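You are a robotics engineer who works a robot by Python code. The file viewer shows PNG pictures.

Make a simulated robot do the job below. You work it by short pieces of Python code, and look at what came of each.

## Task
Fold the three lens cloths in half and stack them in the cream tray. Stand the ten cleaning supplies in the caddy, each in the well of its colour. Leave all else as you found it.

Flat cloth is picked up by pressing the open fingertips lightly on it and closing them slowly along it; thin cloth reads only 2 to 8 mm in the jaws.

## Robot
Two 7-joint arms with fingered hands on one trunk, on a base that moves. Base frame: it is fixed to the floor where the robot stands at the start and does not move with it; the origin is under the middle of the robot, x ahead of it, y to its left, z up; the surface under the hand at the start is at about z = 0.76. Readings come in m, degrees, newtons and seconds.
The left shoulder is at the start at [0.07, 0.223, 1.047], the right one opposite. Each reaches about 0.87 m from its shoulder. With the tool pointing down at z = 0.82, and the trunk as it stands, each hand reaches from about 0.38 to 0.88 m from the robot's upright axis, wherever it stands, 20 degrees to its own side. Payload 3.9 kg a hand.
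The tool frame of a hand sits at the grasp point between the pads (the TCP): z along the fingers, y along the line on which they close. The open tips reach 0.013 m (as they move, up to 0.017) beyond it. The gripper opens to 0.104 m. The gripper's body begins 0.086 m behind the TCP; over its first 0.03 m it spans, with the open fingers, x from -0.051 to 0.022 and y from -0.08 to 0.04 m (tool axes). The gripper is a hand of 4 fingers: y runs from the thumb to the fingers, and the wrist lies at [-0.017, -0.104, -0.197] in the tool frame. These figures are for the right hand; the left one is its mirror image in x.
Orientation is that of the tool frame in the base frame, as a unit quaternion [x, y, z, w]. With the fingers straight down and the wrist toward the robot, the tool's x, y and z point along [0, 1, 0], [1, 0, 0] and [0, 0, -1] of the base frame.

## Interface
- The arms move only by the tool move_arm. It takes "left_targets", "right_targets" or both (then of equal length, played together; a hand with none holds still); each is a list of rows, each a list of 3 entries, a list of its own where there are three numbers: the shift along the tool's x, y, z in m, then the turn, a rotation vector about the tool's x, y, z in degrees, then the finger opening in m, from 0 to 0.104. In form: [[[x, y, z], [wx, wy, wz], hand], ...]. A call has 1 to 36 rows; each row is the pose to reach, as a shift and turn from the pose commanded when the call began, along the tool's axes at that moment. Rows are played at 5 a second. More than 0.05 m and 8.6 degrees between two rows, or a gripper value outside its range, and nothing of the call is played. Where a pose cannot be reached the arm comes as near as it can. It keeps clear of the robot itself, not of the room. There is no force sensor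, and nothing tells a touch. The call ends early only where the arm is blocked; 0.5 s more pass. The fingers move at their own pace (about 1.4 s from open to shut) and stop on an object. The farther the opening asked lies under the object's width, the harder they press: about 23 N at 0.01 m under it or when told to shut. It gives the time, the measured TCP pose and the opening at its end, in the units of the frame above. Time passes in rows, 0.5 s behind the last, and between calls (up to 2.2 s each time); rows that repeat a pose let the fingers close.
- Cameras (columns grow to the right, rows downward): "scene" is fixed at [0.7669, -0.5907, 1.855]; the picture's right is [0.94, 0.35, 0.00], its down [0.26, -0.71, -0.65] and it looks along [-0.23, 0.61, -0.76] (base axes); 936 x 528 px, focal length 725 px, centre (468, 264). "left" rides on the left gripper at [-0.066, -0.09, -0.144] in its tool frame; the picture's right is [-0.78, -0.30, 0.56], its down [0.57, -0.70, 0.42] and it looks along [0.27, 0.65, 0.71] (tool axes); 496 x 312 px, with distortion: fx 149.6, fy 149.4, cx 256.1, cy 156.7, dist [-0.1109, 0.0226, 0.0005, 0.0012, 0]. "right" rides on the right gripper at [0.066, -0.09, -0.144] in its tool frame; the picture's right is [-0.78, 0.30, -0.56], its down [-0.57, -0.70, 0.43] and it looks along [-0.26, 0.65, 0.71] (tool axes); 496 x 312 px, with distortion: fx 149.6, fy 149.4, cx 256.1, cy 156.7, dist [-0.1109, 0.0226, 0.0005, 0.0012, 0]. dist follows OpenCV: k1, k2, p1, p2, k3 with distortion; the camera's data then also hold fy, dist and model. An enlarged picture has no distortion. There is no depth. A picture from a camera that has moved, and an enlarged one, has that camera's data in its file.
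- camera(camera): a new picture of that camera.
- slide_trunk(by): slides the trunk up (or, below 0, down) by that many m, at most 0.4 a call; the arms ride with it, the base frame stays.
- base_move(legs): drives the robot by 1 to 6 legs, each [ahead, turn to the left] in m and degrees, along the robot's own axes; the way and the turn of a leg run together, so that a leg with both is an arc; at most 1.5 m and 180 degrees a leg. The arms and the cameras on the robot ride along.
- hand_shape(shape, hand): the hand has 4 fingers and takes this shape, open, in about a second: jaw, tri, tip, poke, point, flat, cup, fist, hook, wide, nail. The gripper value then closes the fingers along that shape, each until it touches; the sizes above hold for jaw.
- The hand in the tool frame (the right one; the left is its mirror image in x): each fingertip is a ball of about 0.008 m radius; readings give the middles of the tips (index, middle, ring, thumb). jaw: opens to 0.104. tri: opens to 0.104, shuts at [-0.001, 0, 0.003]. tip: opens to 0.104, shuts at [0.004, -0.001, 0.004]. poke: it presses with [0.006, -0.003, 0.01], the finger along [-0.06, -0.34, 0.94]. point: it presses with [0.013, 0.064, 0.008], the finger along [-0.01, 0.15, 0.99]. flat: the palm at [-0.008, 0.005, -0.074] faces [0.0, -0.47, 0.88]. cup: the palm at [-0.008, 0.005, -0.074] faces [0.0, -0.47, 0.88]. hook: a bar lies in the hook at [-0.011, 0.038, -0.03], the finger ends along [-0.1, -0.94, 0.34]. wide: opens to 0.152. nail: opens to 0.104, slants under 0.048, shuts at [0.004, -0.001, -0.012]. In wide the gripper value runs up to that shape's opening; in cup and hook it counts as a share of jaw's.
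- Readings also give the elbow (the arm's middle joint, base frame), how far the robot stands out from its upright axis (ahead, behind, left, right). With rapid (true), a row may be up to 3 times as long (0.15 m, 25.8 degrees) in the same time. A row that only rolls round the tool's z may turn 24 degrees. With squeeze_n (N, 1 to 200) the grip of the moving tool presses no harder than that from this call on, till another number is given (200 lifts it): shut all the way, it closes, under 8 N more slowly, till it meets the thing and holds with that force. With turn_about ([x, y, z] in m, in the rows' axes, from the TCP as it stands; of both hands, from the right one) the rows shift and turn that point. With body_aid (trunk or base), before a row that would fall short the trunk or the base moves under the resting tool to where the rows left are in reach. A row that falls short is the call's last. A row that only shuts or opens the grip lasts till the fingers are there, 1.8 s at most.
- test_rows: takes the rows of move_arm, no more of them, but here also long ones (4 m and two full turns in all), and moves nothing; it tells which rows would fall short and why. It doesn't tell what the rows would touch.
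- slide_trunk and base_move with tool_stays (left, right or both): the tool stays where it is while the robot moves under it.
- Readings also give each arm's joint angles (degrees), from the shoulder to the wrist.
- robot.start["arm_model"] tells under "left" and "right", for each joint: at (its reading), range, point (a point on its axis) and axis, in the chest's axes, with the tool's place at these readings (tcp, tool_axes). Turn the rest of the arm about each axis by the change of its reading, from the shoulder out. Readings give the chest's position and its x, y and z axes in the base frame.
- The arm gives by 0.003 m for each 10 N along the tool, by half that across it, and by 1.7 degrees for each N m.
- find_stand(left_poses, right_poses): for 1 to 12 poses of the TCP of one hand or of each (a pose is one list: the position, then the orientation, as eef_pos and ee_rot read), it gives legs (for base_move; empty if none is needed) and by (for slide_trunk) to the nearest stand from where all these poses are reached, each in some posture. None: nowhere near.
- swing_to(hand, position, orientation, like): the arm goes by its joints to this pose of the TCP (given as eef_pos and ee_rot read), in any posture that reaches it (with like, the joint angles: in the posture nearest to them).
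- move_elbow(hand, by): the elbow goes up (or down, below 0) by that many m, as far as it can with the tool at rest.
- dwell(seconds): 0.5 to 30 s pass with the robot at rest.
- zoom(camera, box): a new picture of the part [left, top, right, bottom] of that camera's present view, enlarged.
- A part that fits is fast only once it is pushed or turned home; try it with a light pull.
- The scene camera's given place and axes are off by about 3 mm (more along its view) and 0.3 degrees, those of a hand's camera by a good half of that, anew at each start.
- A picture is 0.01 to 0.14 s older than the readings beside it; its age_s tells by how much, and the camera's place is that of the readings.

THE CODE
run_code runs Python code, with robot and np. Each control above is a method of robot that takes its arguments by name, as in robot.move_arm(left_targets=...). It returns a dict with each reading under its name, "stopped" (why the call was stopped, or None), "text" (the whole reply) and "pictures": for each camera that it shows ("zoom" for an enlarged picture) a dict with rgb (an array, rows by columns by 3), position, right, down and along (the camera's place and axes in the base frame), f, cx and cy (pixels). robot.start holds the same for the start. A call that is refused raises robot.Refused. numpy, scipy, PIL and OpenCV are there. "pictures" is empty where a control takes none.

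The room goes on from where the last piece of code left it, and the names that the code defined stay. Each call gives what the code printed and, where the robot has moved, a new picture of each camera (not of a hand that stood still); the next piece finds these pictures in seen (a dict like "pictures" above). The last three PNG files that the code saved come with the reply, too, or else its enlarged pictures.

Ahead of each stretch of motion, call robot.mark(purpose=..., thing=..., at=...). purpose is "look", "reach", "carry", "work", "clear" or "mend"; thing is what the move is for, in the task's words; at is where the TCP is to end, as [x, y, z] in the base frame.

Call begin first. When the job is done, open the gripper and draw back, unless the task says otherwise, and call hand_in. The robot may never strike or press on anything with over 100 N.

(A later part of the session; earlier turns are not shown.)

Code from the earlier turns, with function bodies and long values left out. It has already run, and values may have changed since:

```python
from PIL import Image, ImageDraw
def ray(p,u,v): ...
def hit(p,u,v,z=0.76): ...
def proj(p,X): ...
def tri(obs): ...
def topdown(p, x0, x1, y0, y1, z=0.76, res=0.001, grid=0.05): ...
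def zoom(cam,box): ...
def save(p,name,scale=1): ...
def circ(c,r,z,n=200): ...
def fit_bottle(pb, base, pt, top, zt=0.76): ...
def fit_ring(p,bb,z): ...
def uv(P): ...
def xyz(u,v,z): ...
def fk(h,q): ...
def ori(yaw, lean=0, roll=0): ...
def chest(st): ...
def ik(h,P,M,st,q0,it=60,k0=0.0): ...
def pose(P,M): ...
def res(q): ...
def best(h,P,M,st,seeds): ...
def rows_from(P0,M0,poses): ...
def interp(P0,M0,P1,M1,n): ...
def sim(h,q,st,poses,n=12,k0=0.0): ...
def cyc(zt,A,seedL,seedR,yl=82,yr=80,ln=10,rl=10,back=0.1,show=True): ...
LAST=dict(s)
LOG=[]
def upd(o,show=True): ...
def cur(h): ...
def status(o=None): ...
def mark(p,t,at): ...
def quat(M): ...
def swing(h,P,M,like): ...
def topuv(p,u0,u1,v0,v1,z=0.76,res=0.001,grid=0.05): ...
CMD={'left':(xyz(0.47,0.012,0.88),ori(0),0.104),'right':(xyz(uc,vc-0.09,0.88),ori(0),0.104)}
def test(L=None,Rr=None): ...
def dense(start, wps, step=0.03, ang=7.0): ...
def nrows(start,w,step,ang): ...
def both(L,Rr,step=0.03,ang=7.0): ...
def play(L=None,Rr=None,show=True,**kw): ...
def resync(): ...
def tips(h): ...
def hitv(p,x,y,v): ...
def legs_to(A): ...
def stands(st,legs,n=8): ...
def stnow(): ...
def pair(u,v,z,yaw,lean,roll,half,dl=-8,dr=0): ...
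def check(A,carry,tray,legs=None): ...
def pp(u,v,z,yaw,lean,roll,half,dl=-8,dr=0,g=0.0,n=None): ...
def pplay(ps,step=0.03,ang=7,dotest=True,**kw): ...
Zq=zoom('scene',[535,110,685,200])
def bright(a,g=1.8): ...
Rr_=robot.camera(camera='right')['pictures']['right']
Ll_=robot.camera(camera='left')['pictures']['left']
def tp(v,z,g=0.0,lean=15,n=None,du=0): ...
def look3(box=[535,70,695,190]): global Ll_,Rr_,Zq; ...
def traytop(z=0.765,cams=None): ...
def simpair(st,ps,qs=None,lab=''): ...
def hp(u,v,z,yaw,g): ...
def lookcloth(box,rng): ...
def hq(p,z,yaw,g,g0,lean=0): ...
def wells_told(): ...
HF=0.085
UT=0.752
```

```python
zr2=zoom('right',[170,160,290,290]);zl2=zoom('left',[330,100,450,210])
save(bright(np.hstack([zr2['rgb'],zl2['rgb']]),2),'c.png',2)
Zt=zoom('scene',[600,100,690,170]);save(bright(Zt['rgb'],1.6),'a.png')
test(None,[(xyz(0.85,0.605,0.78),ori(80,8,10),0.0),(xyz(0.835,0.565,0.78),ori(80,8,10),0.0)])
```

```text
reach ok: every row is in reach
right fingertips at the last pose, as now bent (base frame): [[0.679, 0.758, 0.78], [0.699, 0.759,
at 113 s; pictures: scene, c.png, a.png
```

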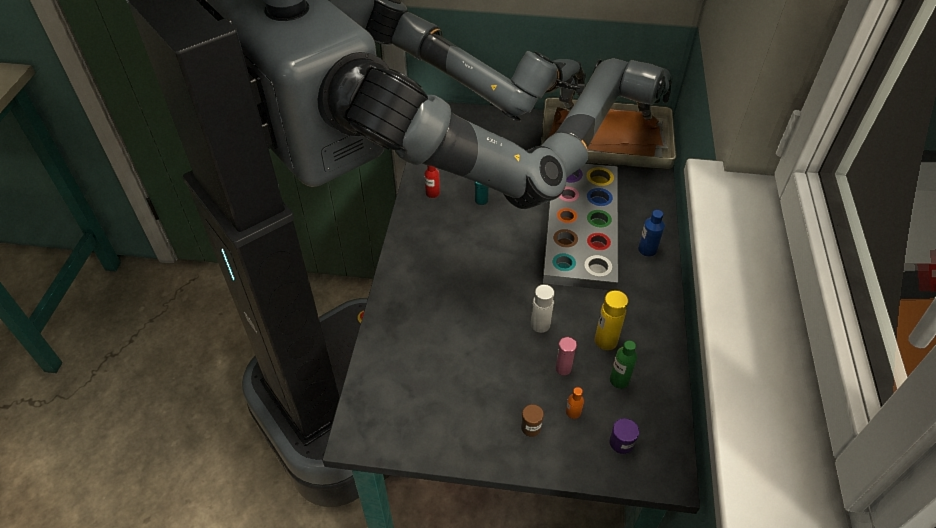

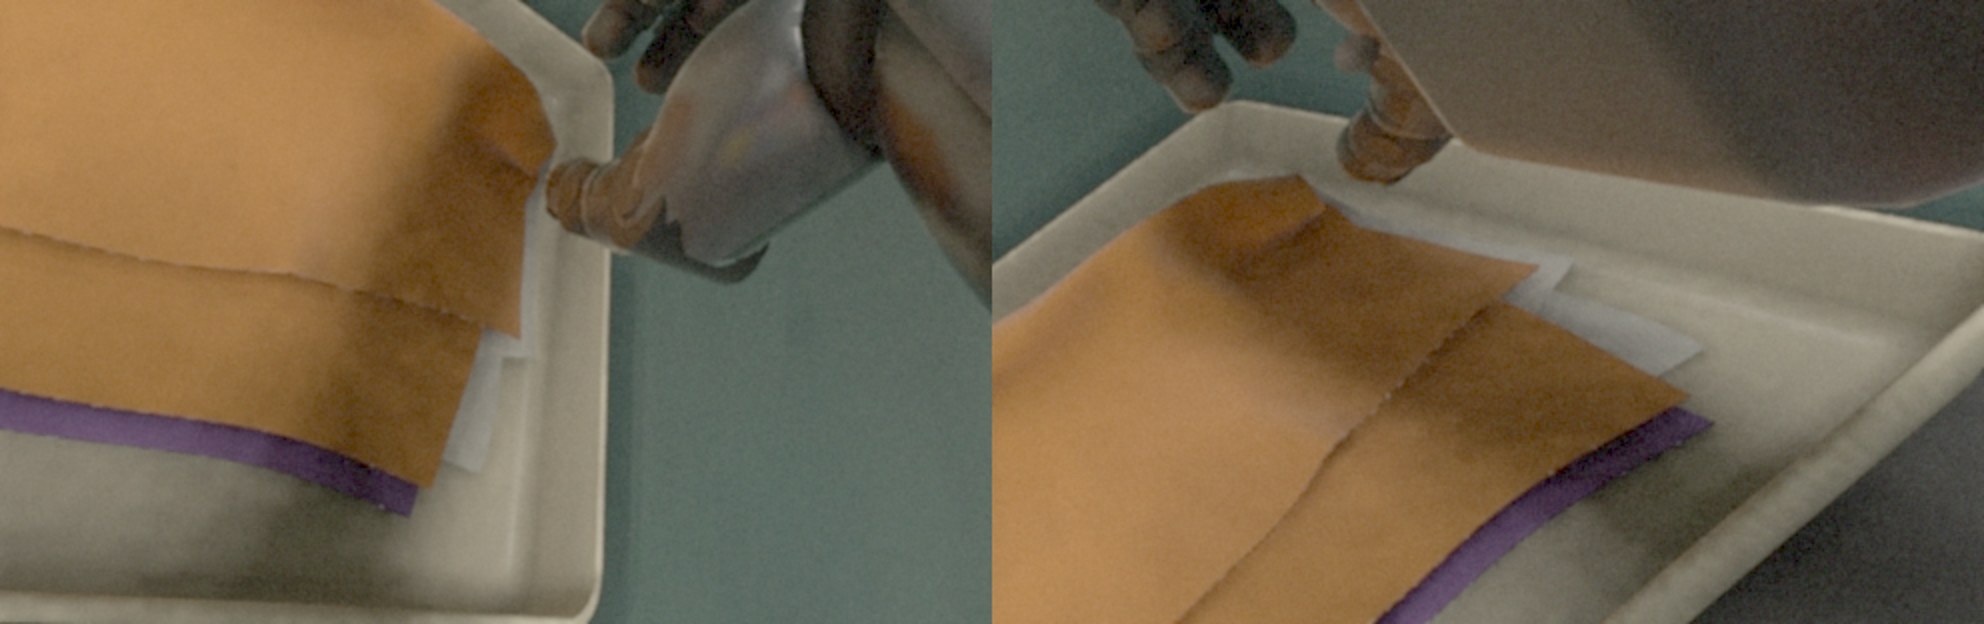

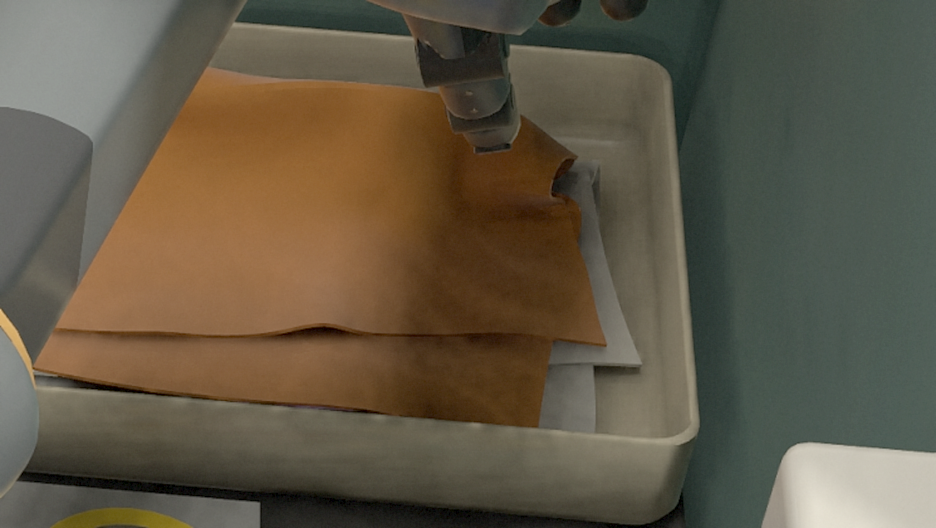

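```python
for nm,a,b in [('orange top',(521,339),(1539,266)),('orange bot',(432,489),(1691,398)),('purple bot',(409,518),(1716,423)),('white bot',(482,475),(1704,351)),('white top',(533,358),(1574,259))]:
    X,e=tri([(zr2,a[0]/2,a[1]/2),(zl2,(b[0]-992)/2,b[1]/2)]);print(nm,uv(X),np.round(e,4))
print(uv(hit(zr2,409/2,518/2,0.764)),uv(hit(zr2,521/2,339/2,0.773)))
```

```text
orange top [0.9065 0.599  0.7416] [0.0001 0.0001]
orange bot [0.8788 0.5495 0.7397] [0.0001 0.0001]
purple bot [0.8668 0.5406 0.748 ] [0. 0.]
white bot [0.905  0.5578 0.7303] [0.0008 0.0008]
white top [0.9147 0.5946 0.7404] [0.0001 0.0001]
[0.8558 0.5385 0.764 ] [0.8795 0.5863 0.773 ]
at 113 s; pictures: none, as the robot has not moved
```

```python
Rprev=LOG[-2]['pictures']['right'];print(uv(Rprev['position']),uv(Rr_['position']))
def crop(p,box,sc=8,g=2): 
    a=p['rgb'][box[1]:box[3],box[0]:box[2]];return np.array(Image.fromarray(bright(a,g)).resize((a.shape[1]*sc,a.shape[0]*sc),Image.BICUBIC))
Image.fromarray(crop(Rprev,(210,232,290,312),10)).save('c.png')
```

```text
Traceback (most recent call last):
  File "code59", line 2, in <module>
    Rprev=LOG[-2]['pictures']['right'];print(uv(Rprev['position']),uv(Rr_['position']))
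          ~~~^^^^
IndexError: list index out of range
at 113 s; pictures: none, as the robot has not moved
```

```python
import os,glob
fs=sorted(glob.glob('*_right.png'));print(fs[-6:])
im=Image.open(fs[-1]);print(im.info)
```

```text
[]
Traceback (most recent call last):
  File "code60", line 4, in <module>
    im=Image.open(fs[-1]);print(im.info)
                  ~~^^^^
IndexError: list index out of range
at 113 s; pictures: none, as the robot has not moved
```

```python
Rprev=dict(Rr_);Rprev['position']=Rr_['position']+xyz(0.8372,0.65,0.7993)-cur('right')[0]
for nm,a,b in [('purple',(474,612),(409,518)),('orange bot',(486,598),(432,489)),('orange top',(518,505),(521,339)),('white bot',(505,584),(482,475))]:
    X,e=tri([(Rprev,a[0]/2,a[1]/2),(zr2,b[0]/2,b[1]/2)]);print(nm,uv(X),np.round(e,4))
```

```text
purple [0.8599 0.5398 0.7589] [0.0007 0.0007]
orange bot [0.8603 0.5454 0.7662] [0.0006 0.0006]
orange top [0.8917 0.5931 0.7596] [0.0013 0.0013]
white bot [0.8842 0.5522 0.757 ] [0.0003 0.0003]
at 113 s; pictures: none, as the robot has not moved
```

```python
mark('mend','orange lens cloth',xyz(0.828,0.575,0.78))
Ms=ori(76,6,12);zs=0.7795
Rr=dense(CMD['right'],[(xyz(0.843,0.616,0.80),Ms,0.012,3),(xyz(0.843,0.615,zs),Ms,0.012,2),(xyz(0.835,0.597,zs),Ms,0.012,4)])
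o=play(None,Rr);print(uv(tips('right')))
look3([590,90,690,170]);traytop(0.773)
```

```text
t 116.4 base [0.1628 0.1981] 45.9 chest z 1.1801
  left [0.6676 0.6177 0.8514] gap 0.0296 q [ 59  12 -77  74   8 -86 116] elbow [0.25 0.59 1.04]
  right [0.8345 0.5966 0.7817] gap 0.0109 q [ 56  42 -74  65  48 -27  21] elbow [0.64 0.18 1.08]
   right err uvz mm [-0.5 -0.4  2.2] deg [-0.  -0.2  0. ]
[[0.8309 0.6122 0.778 ]
 [0.8486 0.6076 0.7817]
 [0.867  0.6023 0.7898]
 [0.832  0.5825 0.7774]]
at 116 s; pictures: scene, right, a.png, c.png, cl.png
```

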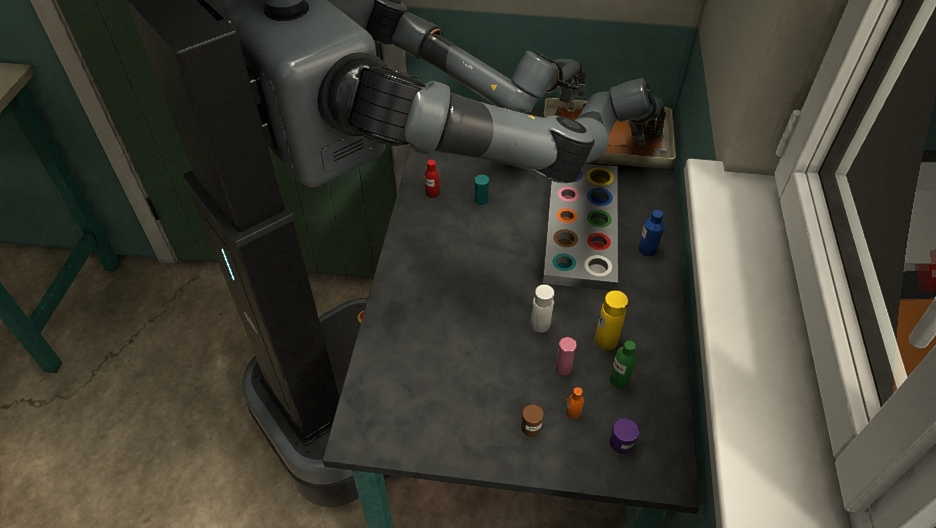

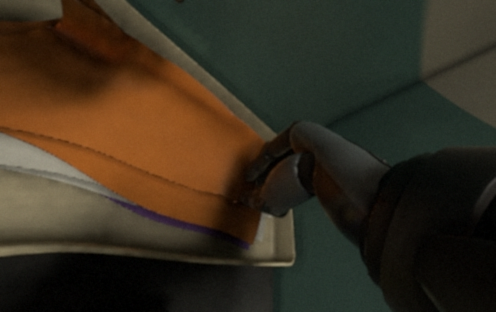

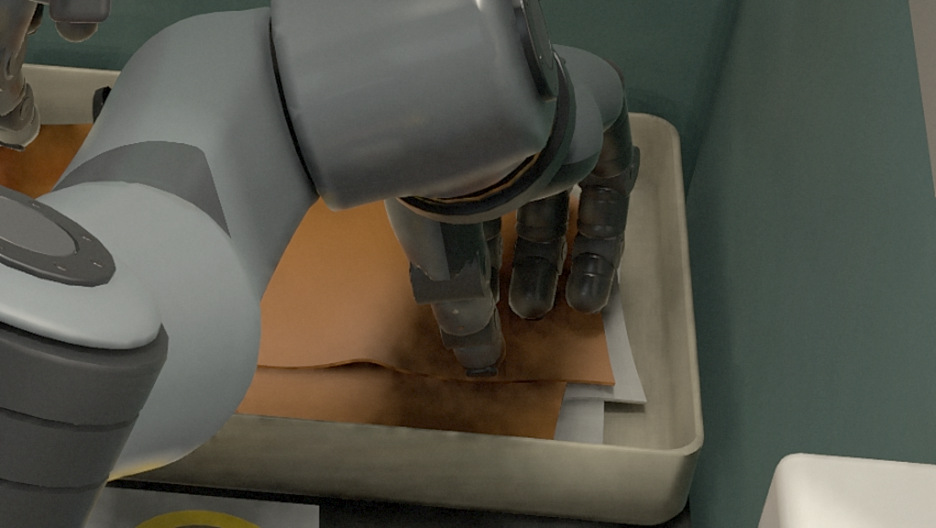

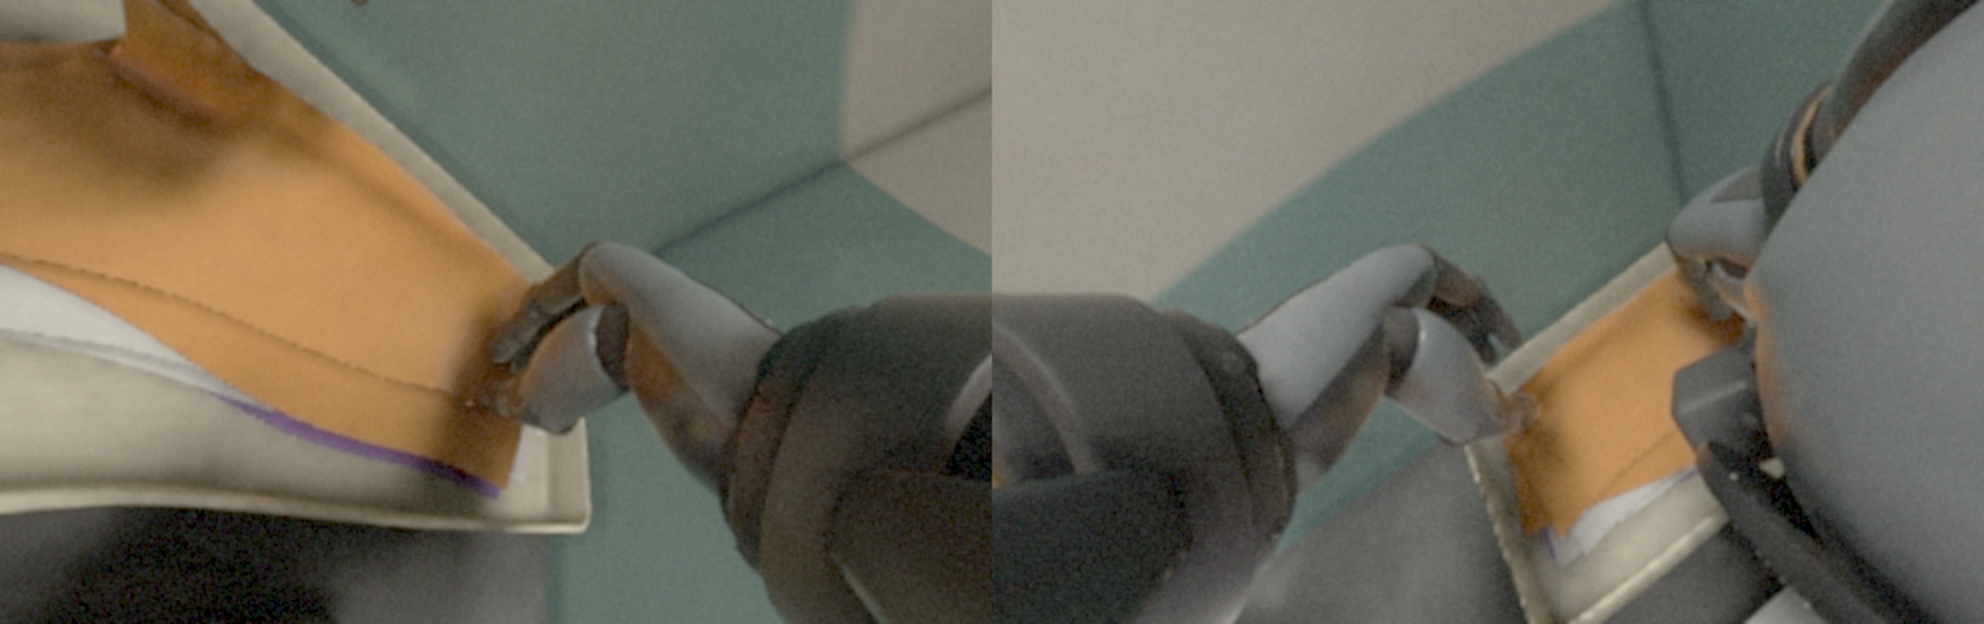

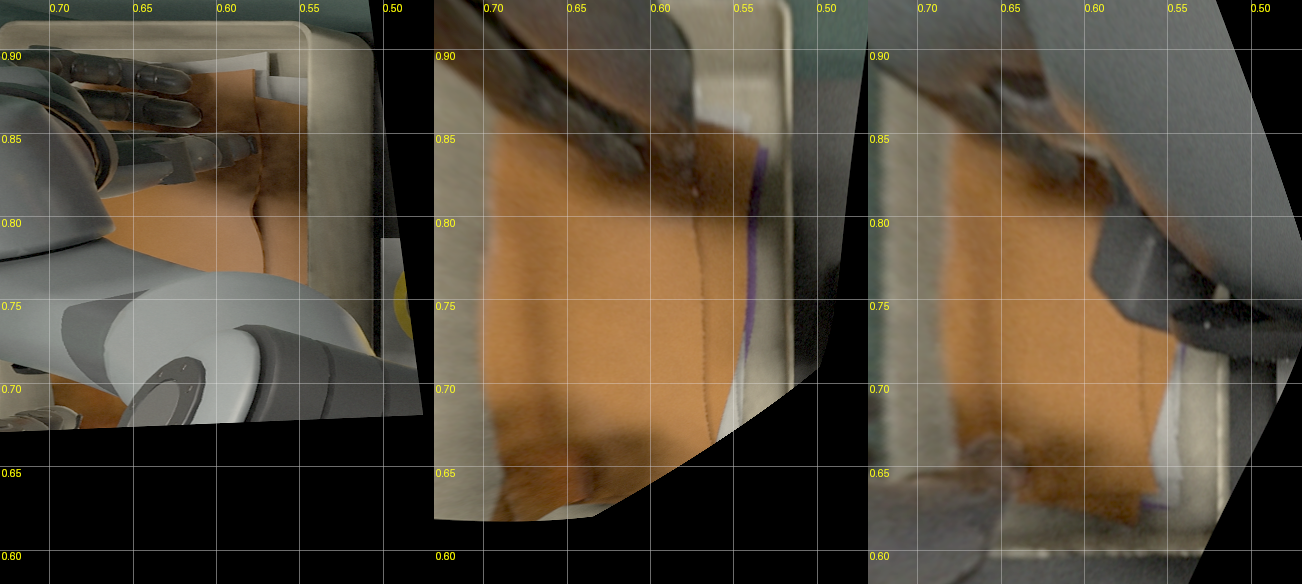

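```python
zs=0.783
Rr=dense(CMD['right'],[(xyz(0.837,0.601,0.795),Ms,0.012,1),(xyz(0.845,0.624,0.795),Ms,0.012,2),(xyz(0.845,0.624,zs),Ms,0.012,2),(xyz(0.839,0.607,zs),Ms,0.012,4)])
L=dense(CMD['left'],[(xyz(0.635,0.61,0.88),CMD['left'][1],0.03,4)]);L+=[L[-1]]*(len(Rr)-len(L))
before=Zq
o=play(L,Rr);print(uv(tips('right')))
look3([590,90,690,170])
Image.fromarray(bright(np.hstack([np.array(topuv(p,0.74,0.93,0.5,0.72,z=0.773,res=0.0004,grid=0.02)) for p in (before,Zq,Rr_)]),1.7)).save('cl.png')
```

```text
t 119.1 base [0.1628 0.1981] 45.9 chest z 1.1796
  left [0.6345 0.6092 0.8807] gap 0.0296 q [ 58  18 -75  87   8 -93 115] elbow [0.23 0.61 1.04]
  right [0.8385 0.6066 0.7845] gap 0.0101 q [ 58  41 -76  62  52 -26  19] elbow [0.64 0.19 1.08]
   left err uvz mm [-0.5 -0.8  0.7] deg [-0.  -0.1  0.1]
   right err uvz mm [-0.5 -0.4  1.5] deg [ 0.1 -0.1 -0. ]
[[0.8349 0.6222 0.7808]
 [0.8526 0.6176 0.7844]
 [0.8711 0.6122 0.7925]
 [0.836  0.5928 0.7805]]
at 119 s; pictures: scene, right, left, a.png, c.png, cl.png
```

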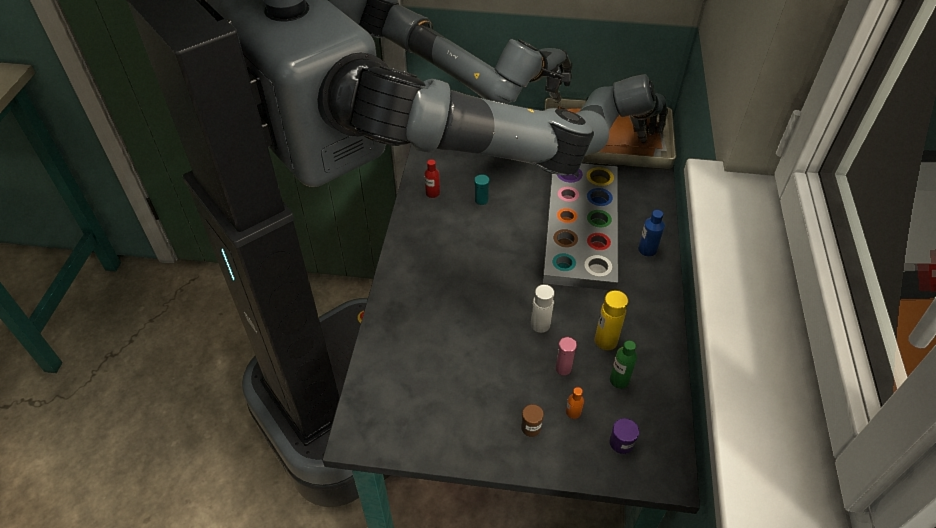

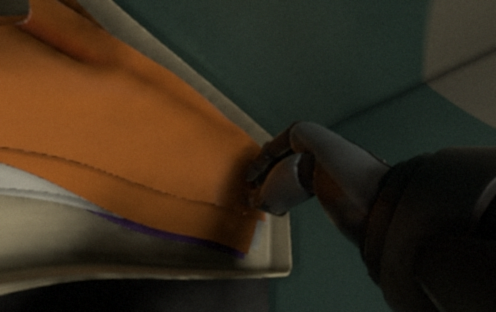

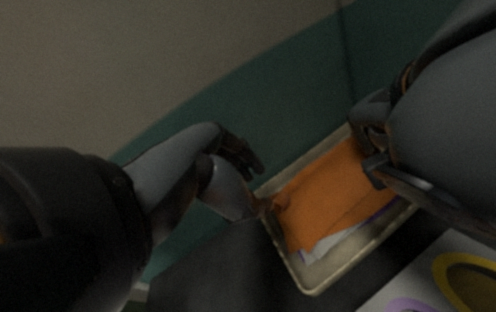

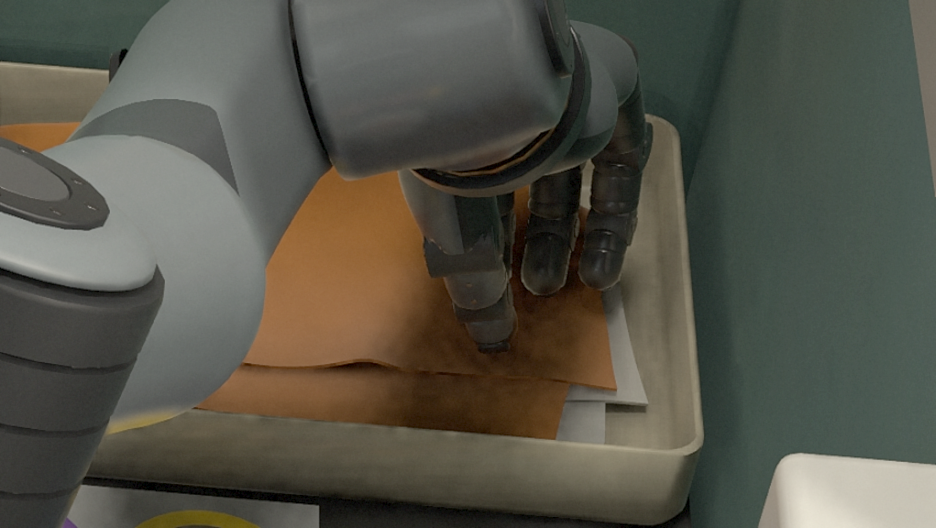

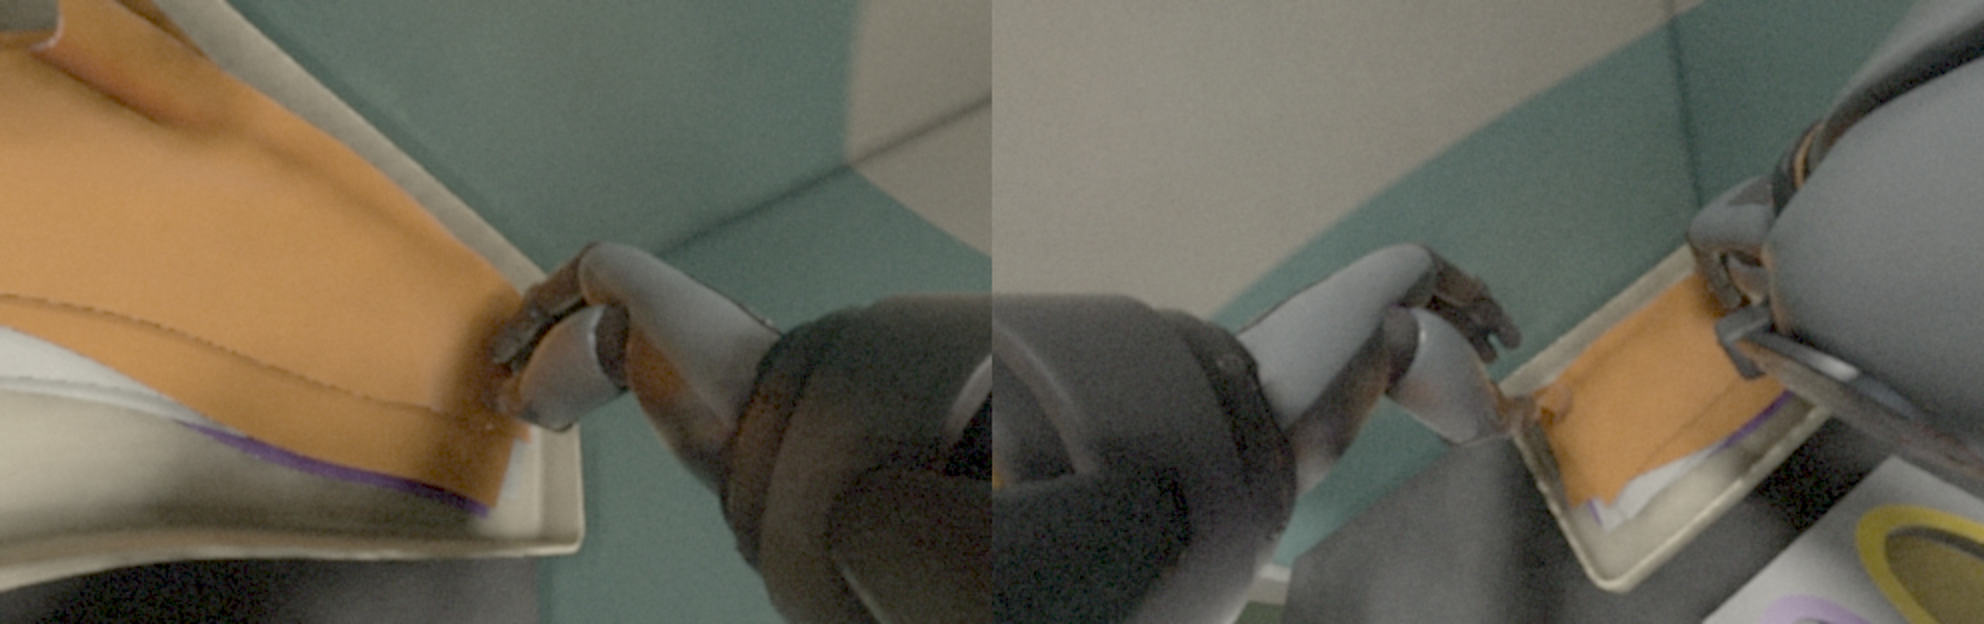

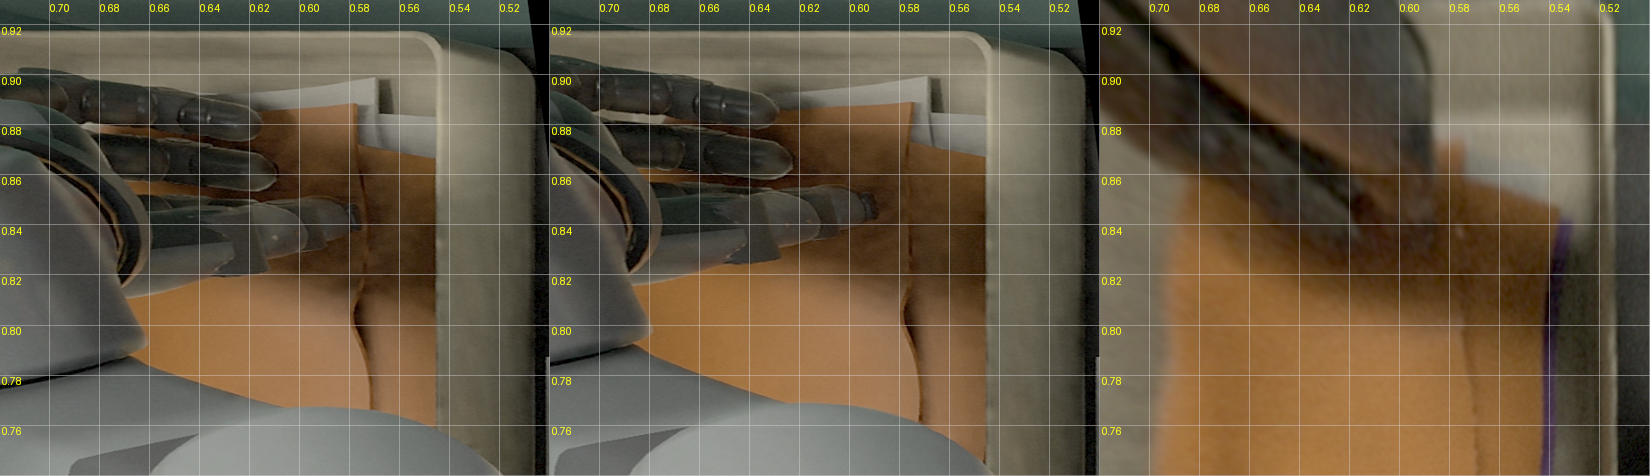

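```python
zs=0.7812
Rr=dense(CMD['right'],[(xyz(0.838,0.605,zs),Ms,0.012,1),(xyz(0.833,0.594,zs),Ms,0.012,4)])
before=Zq;Rb=Rr_
o=play(None,Rr);print(uv(tips('right')))
look3([590,90,690,170])
Image.fromarray(bright(np.hstack([np.array(topuv(p,0.74,0.93,0.5,0.68,z=0.773,res=0.0004,grid=0.02)) for p in (before,Zq,Rb,Rr_)]),1.7)).save('cl.png')
```

```text
t 120.4 base [0.1628 0.1981] 45.9 chest z 1.1796
  left [0.6346 0.6089 0.8807] gap 0.0296 q [ 58  18 -75  87   8 -93 115] elbow [0.23 0.61 1.04]
  right [0.833  0.5934 0.7828] gap 0.0137 q [ 56  44 -74  66  48 -27  22] elbow [0.64 0.17 1.08]
   right err uvz mm [-0.  -0.6  1.6] deg [-0.  -0.1  0. ]
[[0.8294 0.609  0.7791]
 [0.847  0.6044 0.7827]
 [0.8655 0.599  0.7908]
 [0.83   0.5785 0.7798]]
at 120 s; pictures: scene, right, a.png, c.png, cl.png
```

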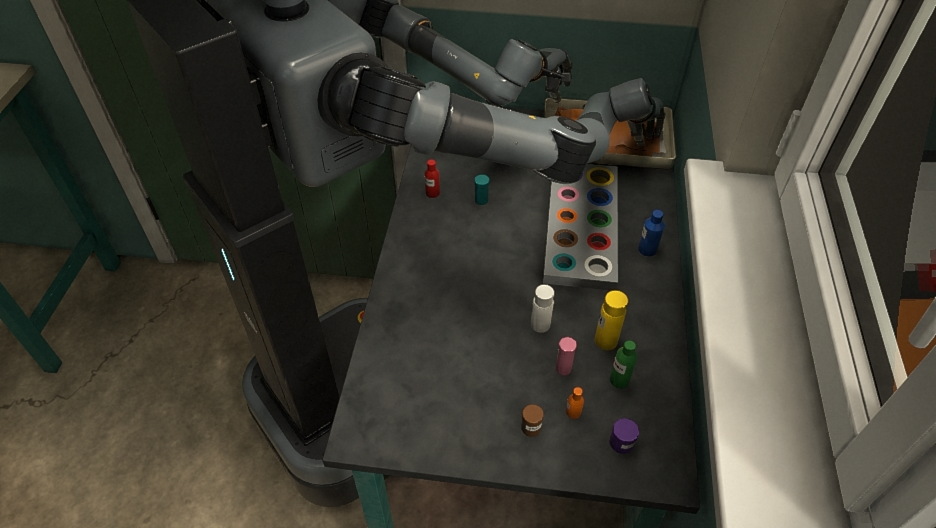

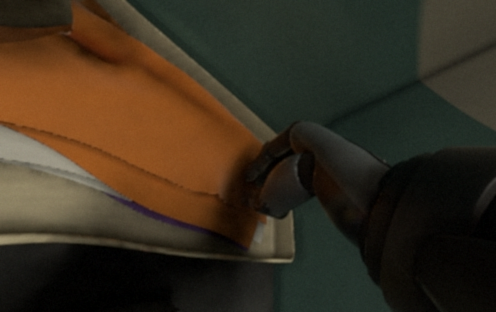

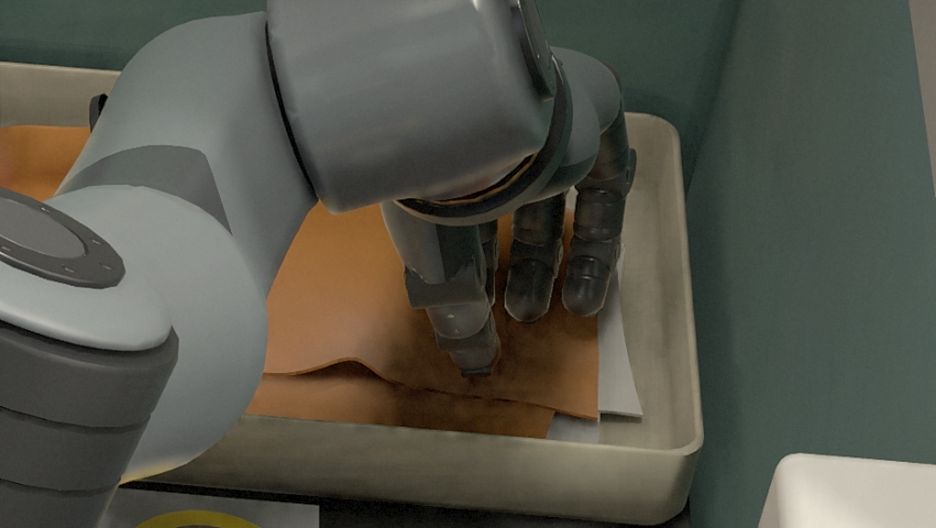

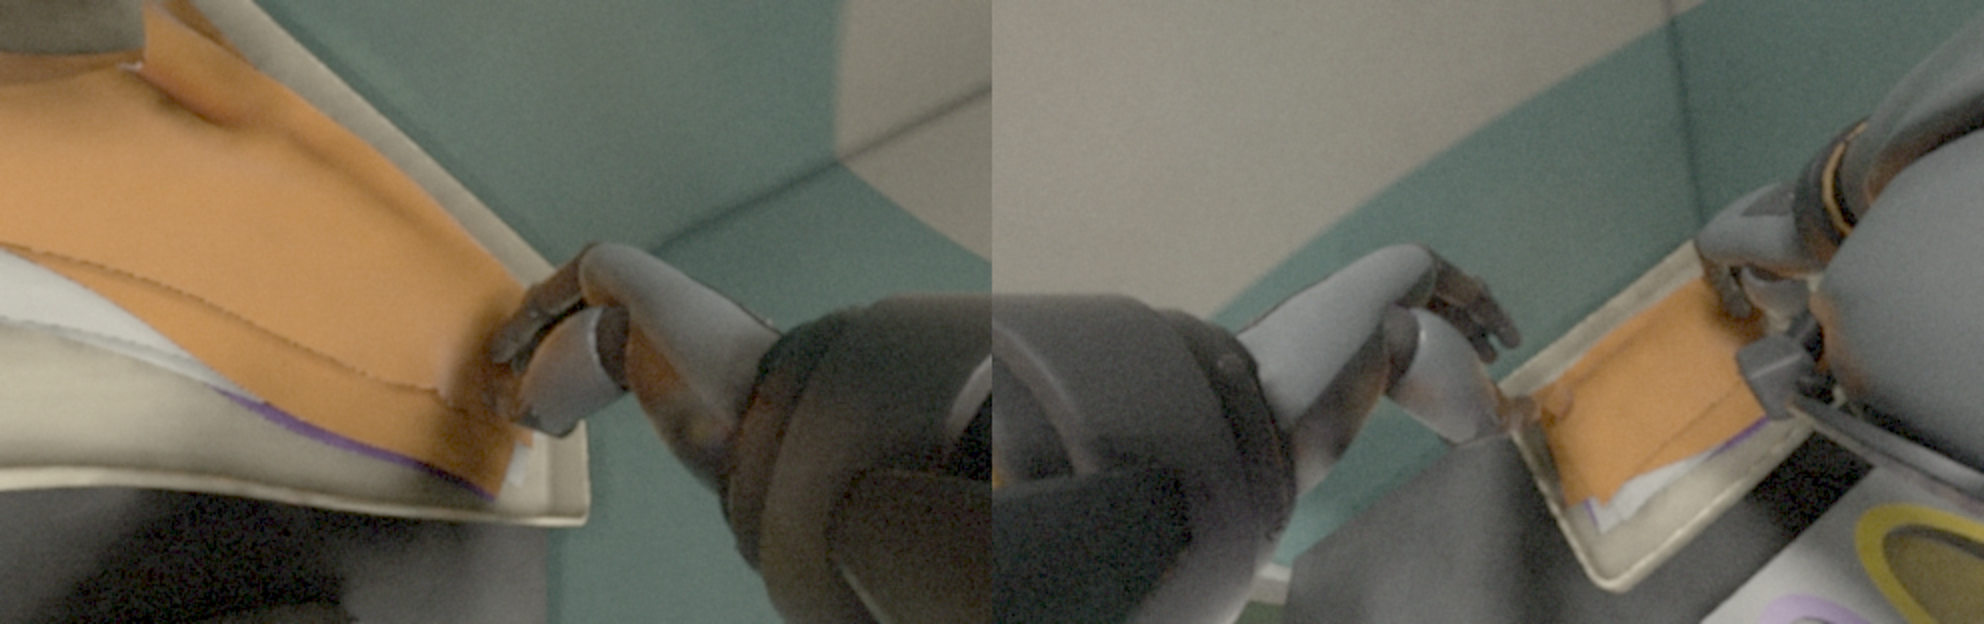

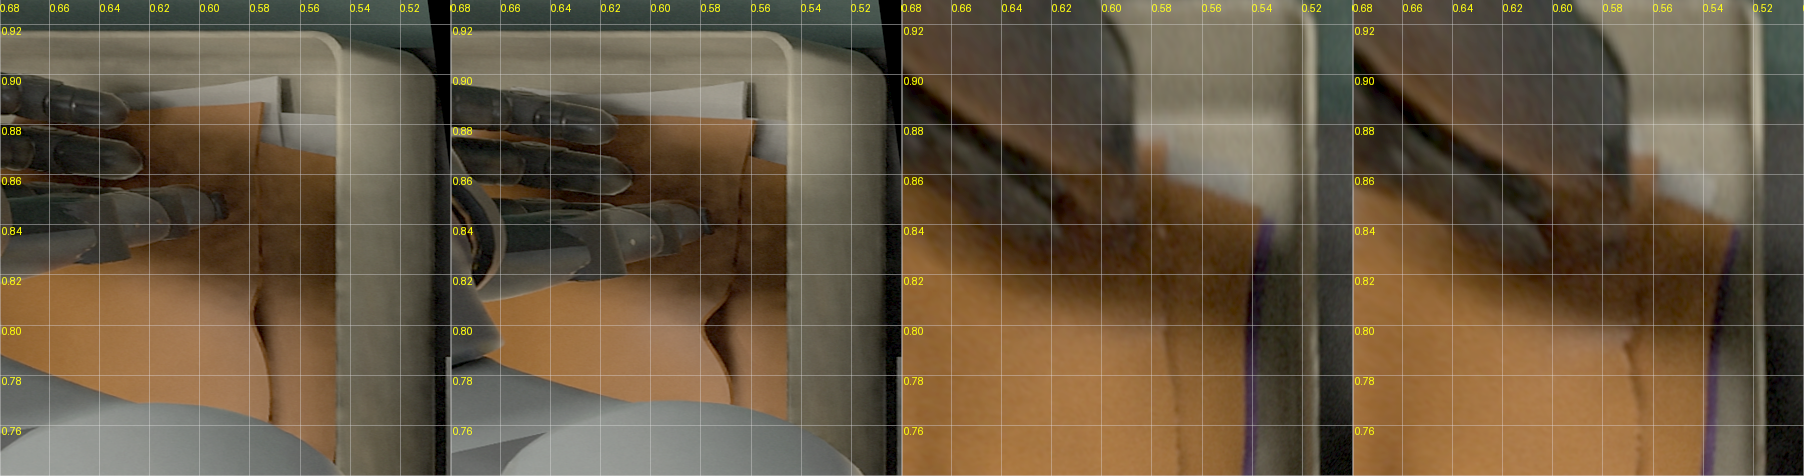

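```python
zs=0.782
Rr=dense(CMD['right'],[(xyz(0.8325,0.5925,zs),Ms,0.012,1),(xyz(0.831,0.584,zs),Ms,0.012,3)])
before=Zq;Rb=Rr_
o=play(None,Rr);print(uv(tips('right')))
look3([590,90,690,170])
Image.fromarray(bright(np.hstack([np.array(topuv(p,0.60,0.93,0.5,0.72,z=0.773,res=0.0005,grid=0.02)) for p in (Zq,Rb,Rr_,Ll_)]),1.7)).save('cl.png')
```

```text
t 121.5 base [0.1628 0.1981] 45.9 chest z 1.1796
  left [0.6346 0.6089 0.8807] gap 0.0296 q [ 58  18 -75  87   8 -93 115] elbow [0.23 0.61 1.04]
  right [0.8306 0.5837 0.7833] gap 0.0137 q [ 54  46 -74  70  46 -28  24] elbow [0.65 0.16 1.08]
   right err uvz mm [-0.4 -0.3  1.3] deg [-0. -0.  0.]
[[0.8269 0.5993 0.7796]
 [0.8446 0.5947 0.7832]
 [0.8631 0.5893 0.7913]
 [0.8276 0.5688 0.7803]]
at 122 s; pictures: scene, right, a.png, c.png, cl.png
```

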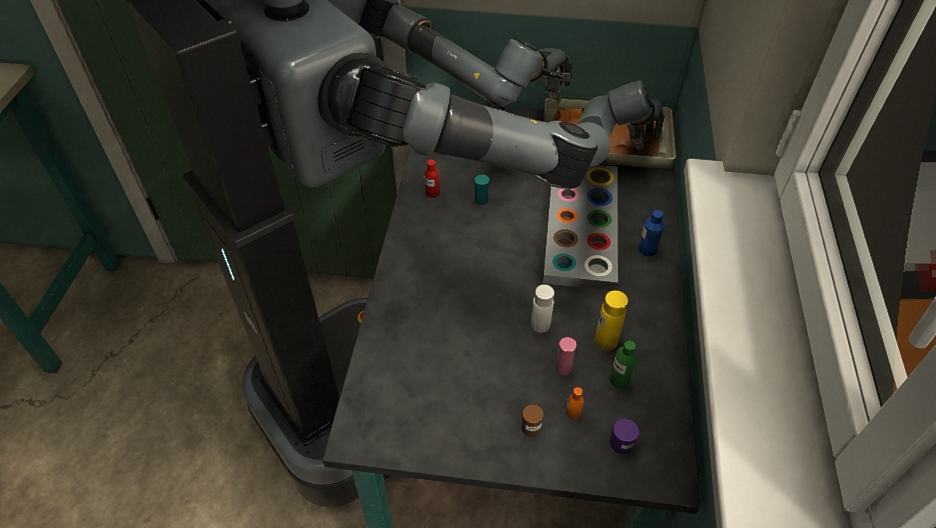

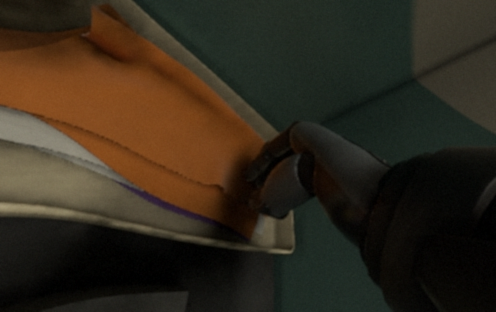

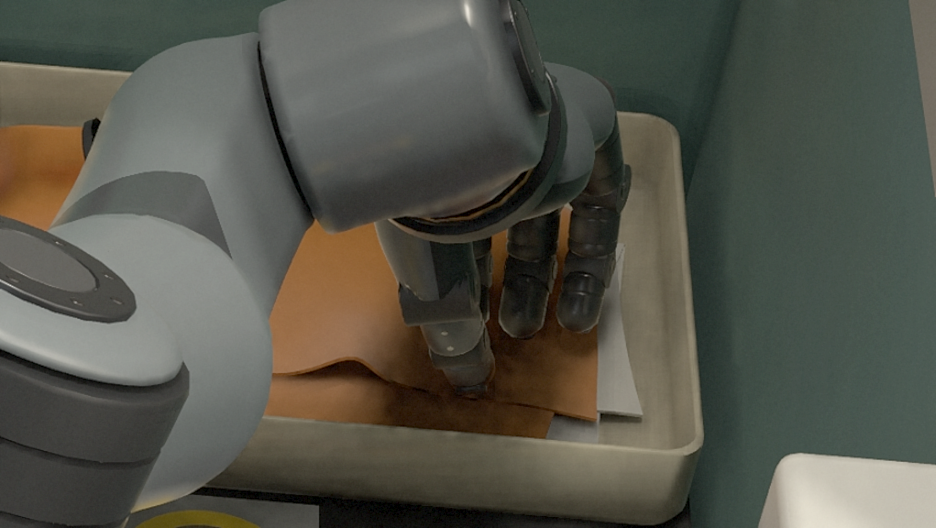

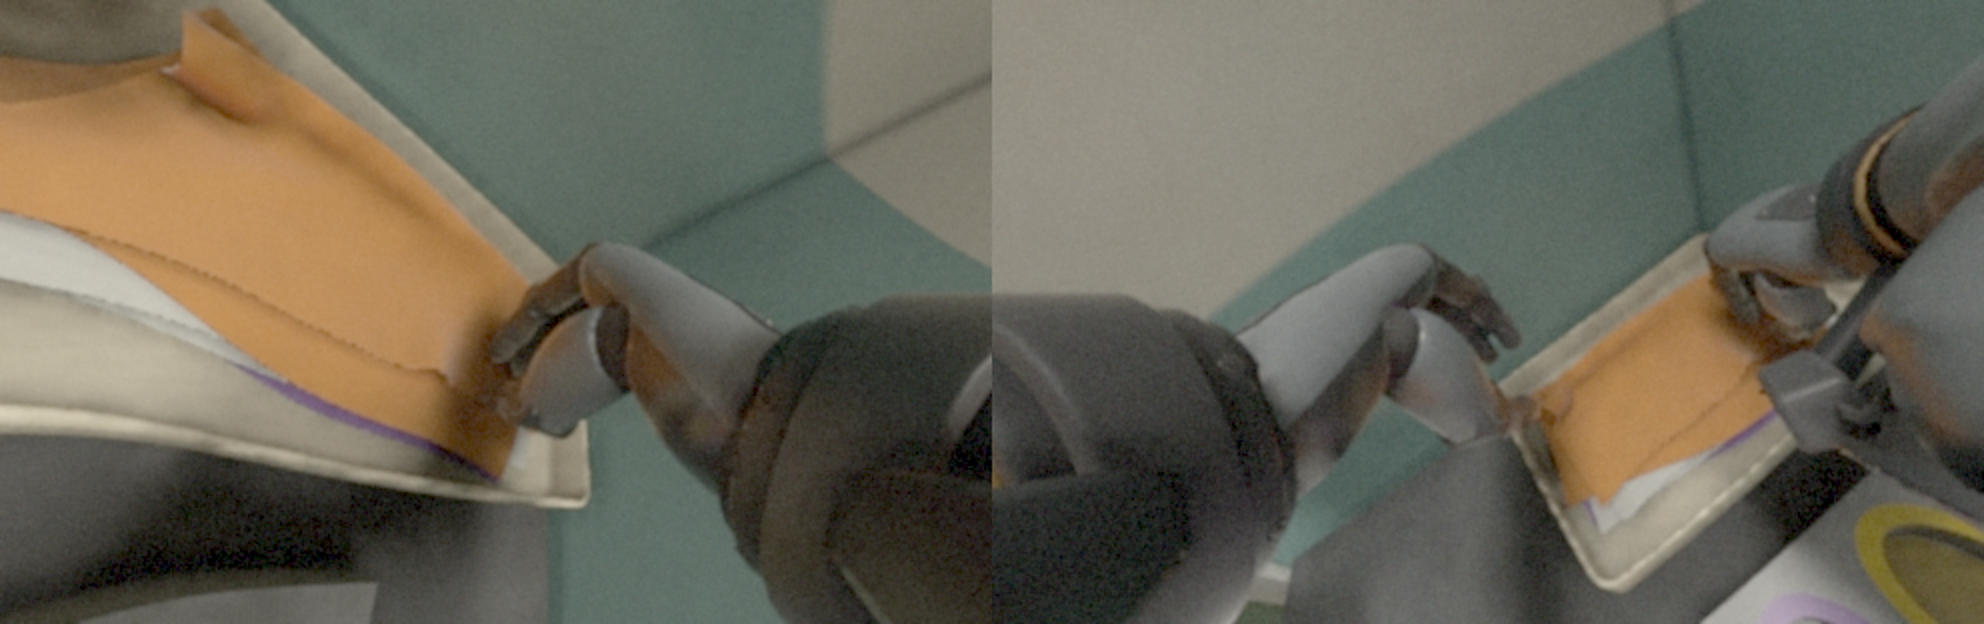

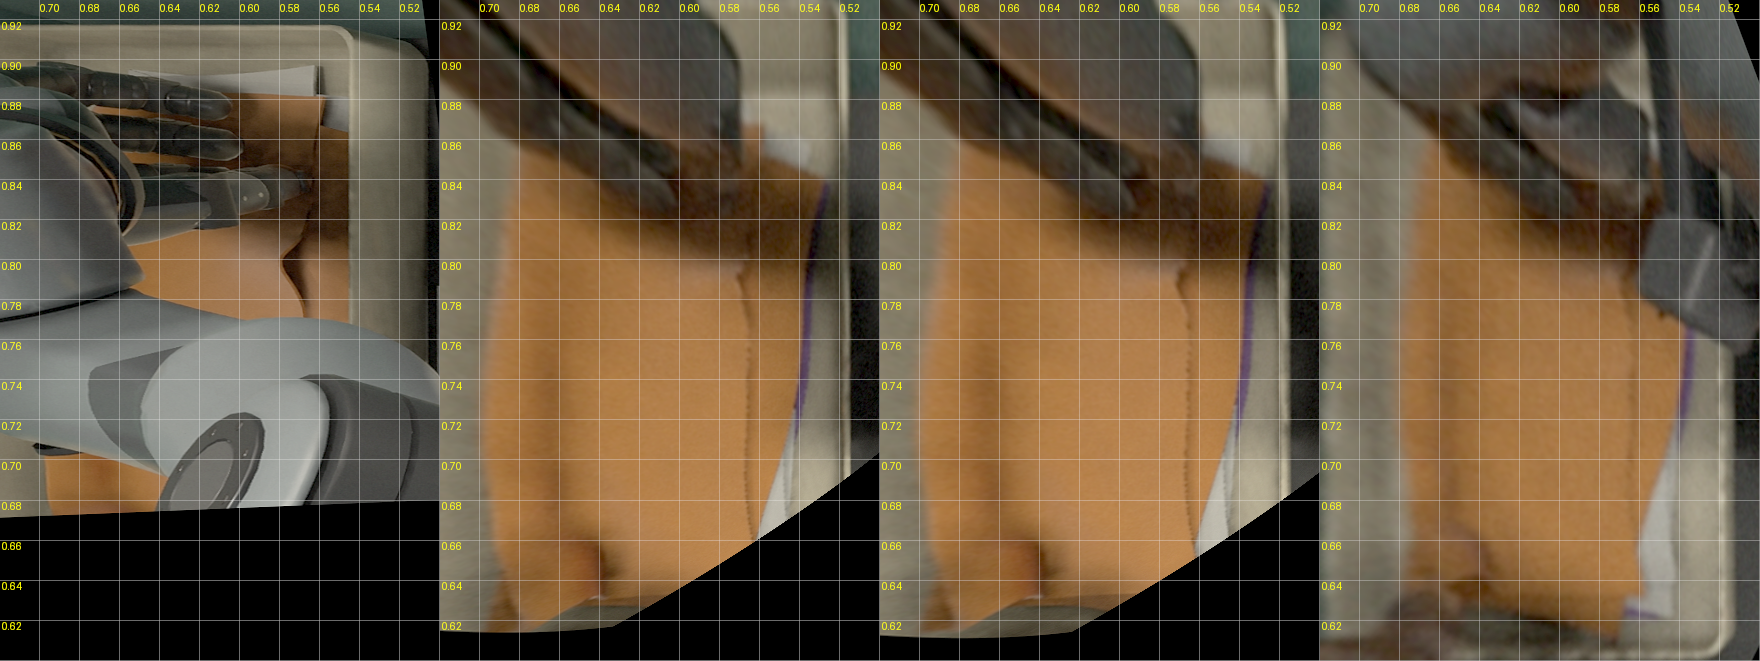

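```python
st=stnow()
for tgt in [(xyz(0.52,0.52,0.95),ori(60,15,0)),(xyz(0.50,0.48,0.93),ori(45,10,0)),(xyz(0.5,0.45,0.93),ori(70,20,10)),(xyz(0.52,0.48,0.95),ori(80,25,15))]:
    q,w,E=sim('left',LAST['left_joint angles'],st,[tgt]);print(round(w,3),q.round(),E[-1].round(2),E[:,1].max())
for yw in (0,15,30):
    q,w,E=sim('right',LAST['right_joint angles'],st,[(xyz(0.81,0.585,0.82),ori(50,3,6)),(xyz(0.79,0.585,0.78),ori(yw,0,0))]);c,C=chest(st);p,m,pts,_=fk('right',q);print(yw,round(w,3),q.round(),E[-1].round(2),uv(pts[4:]@C.T+c).round(2).tolist())
zr2=zoom('right',[150,130,290,260]);save(bright(zr2['rgb'],2),'c.png',2)
print(uv(hit(Zq,349,358,0.781)),uv(hit(Zq,290,375,0.773)),uv(hit(Zq,410,386,0.773)))
```

```text
0.001 [  57.   28.  -77.  122.   11. -113.  103.] [0.19 0.64 1.05] 0.6403
0.0 [  55.   33.  -79.  130.   11. -103.   96.] [0.16 0.65 1.05] 0.6505
0.021 [  24.    6.  -73.  115.  -37. -113.   88.] [0.15 0.49 0.92] 0.6129
0.012 [  26.    3.  -69.  108.  -42. -113.   92.] [0.16 0.49 0.92] 0.6105
0 0.0 [ 53.  25. -62.  59.  23. -77.  96.] [0.59 0.24 1.04] [[0.62, 0.34, 1.0], [0.69, 0.57, 0.98], [0.72, 0.57, 0.93]]
15 0.0 [ 51.  31. -63.  67.  24. -69.  85.] [0.61 0.21 1.04] [[0.64, 0.31, 1.0], [0.69, 0.54, 0.98], [0.73, 0.55, 0.93]]
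30 0.0 [ 50.  36. -64.  71.  27. -59.  73.] [0.62 0.19 1.04] [[0.65, 0.29, 1.0], [0.71, 0.52, 0.98], [0.74, 0.53, 0.93]]
[0.7965 0.5703 0.781 ] [0.7776 0.5683 0.773 ] [0.8187 0.5679 0.773 ]
at 122 s; pictures: c.png
```

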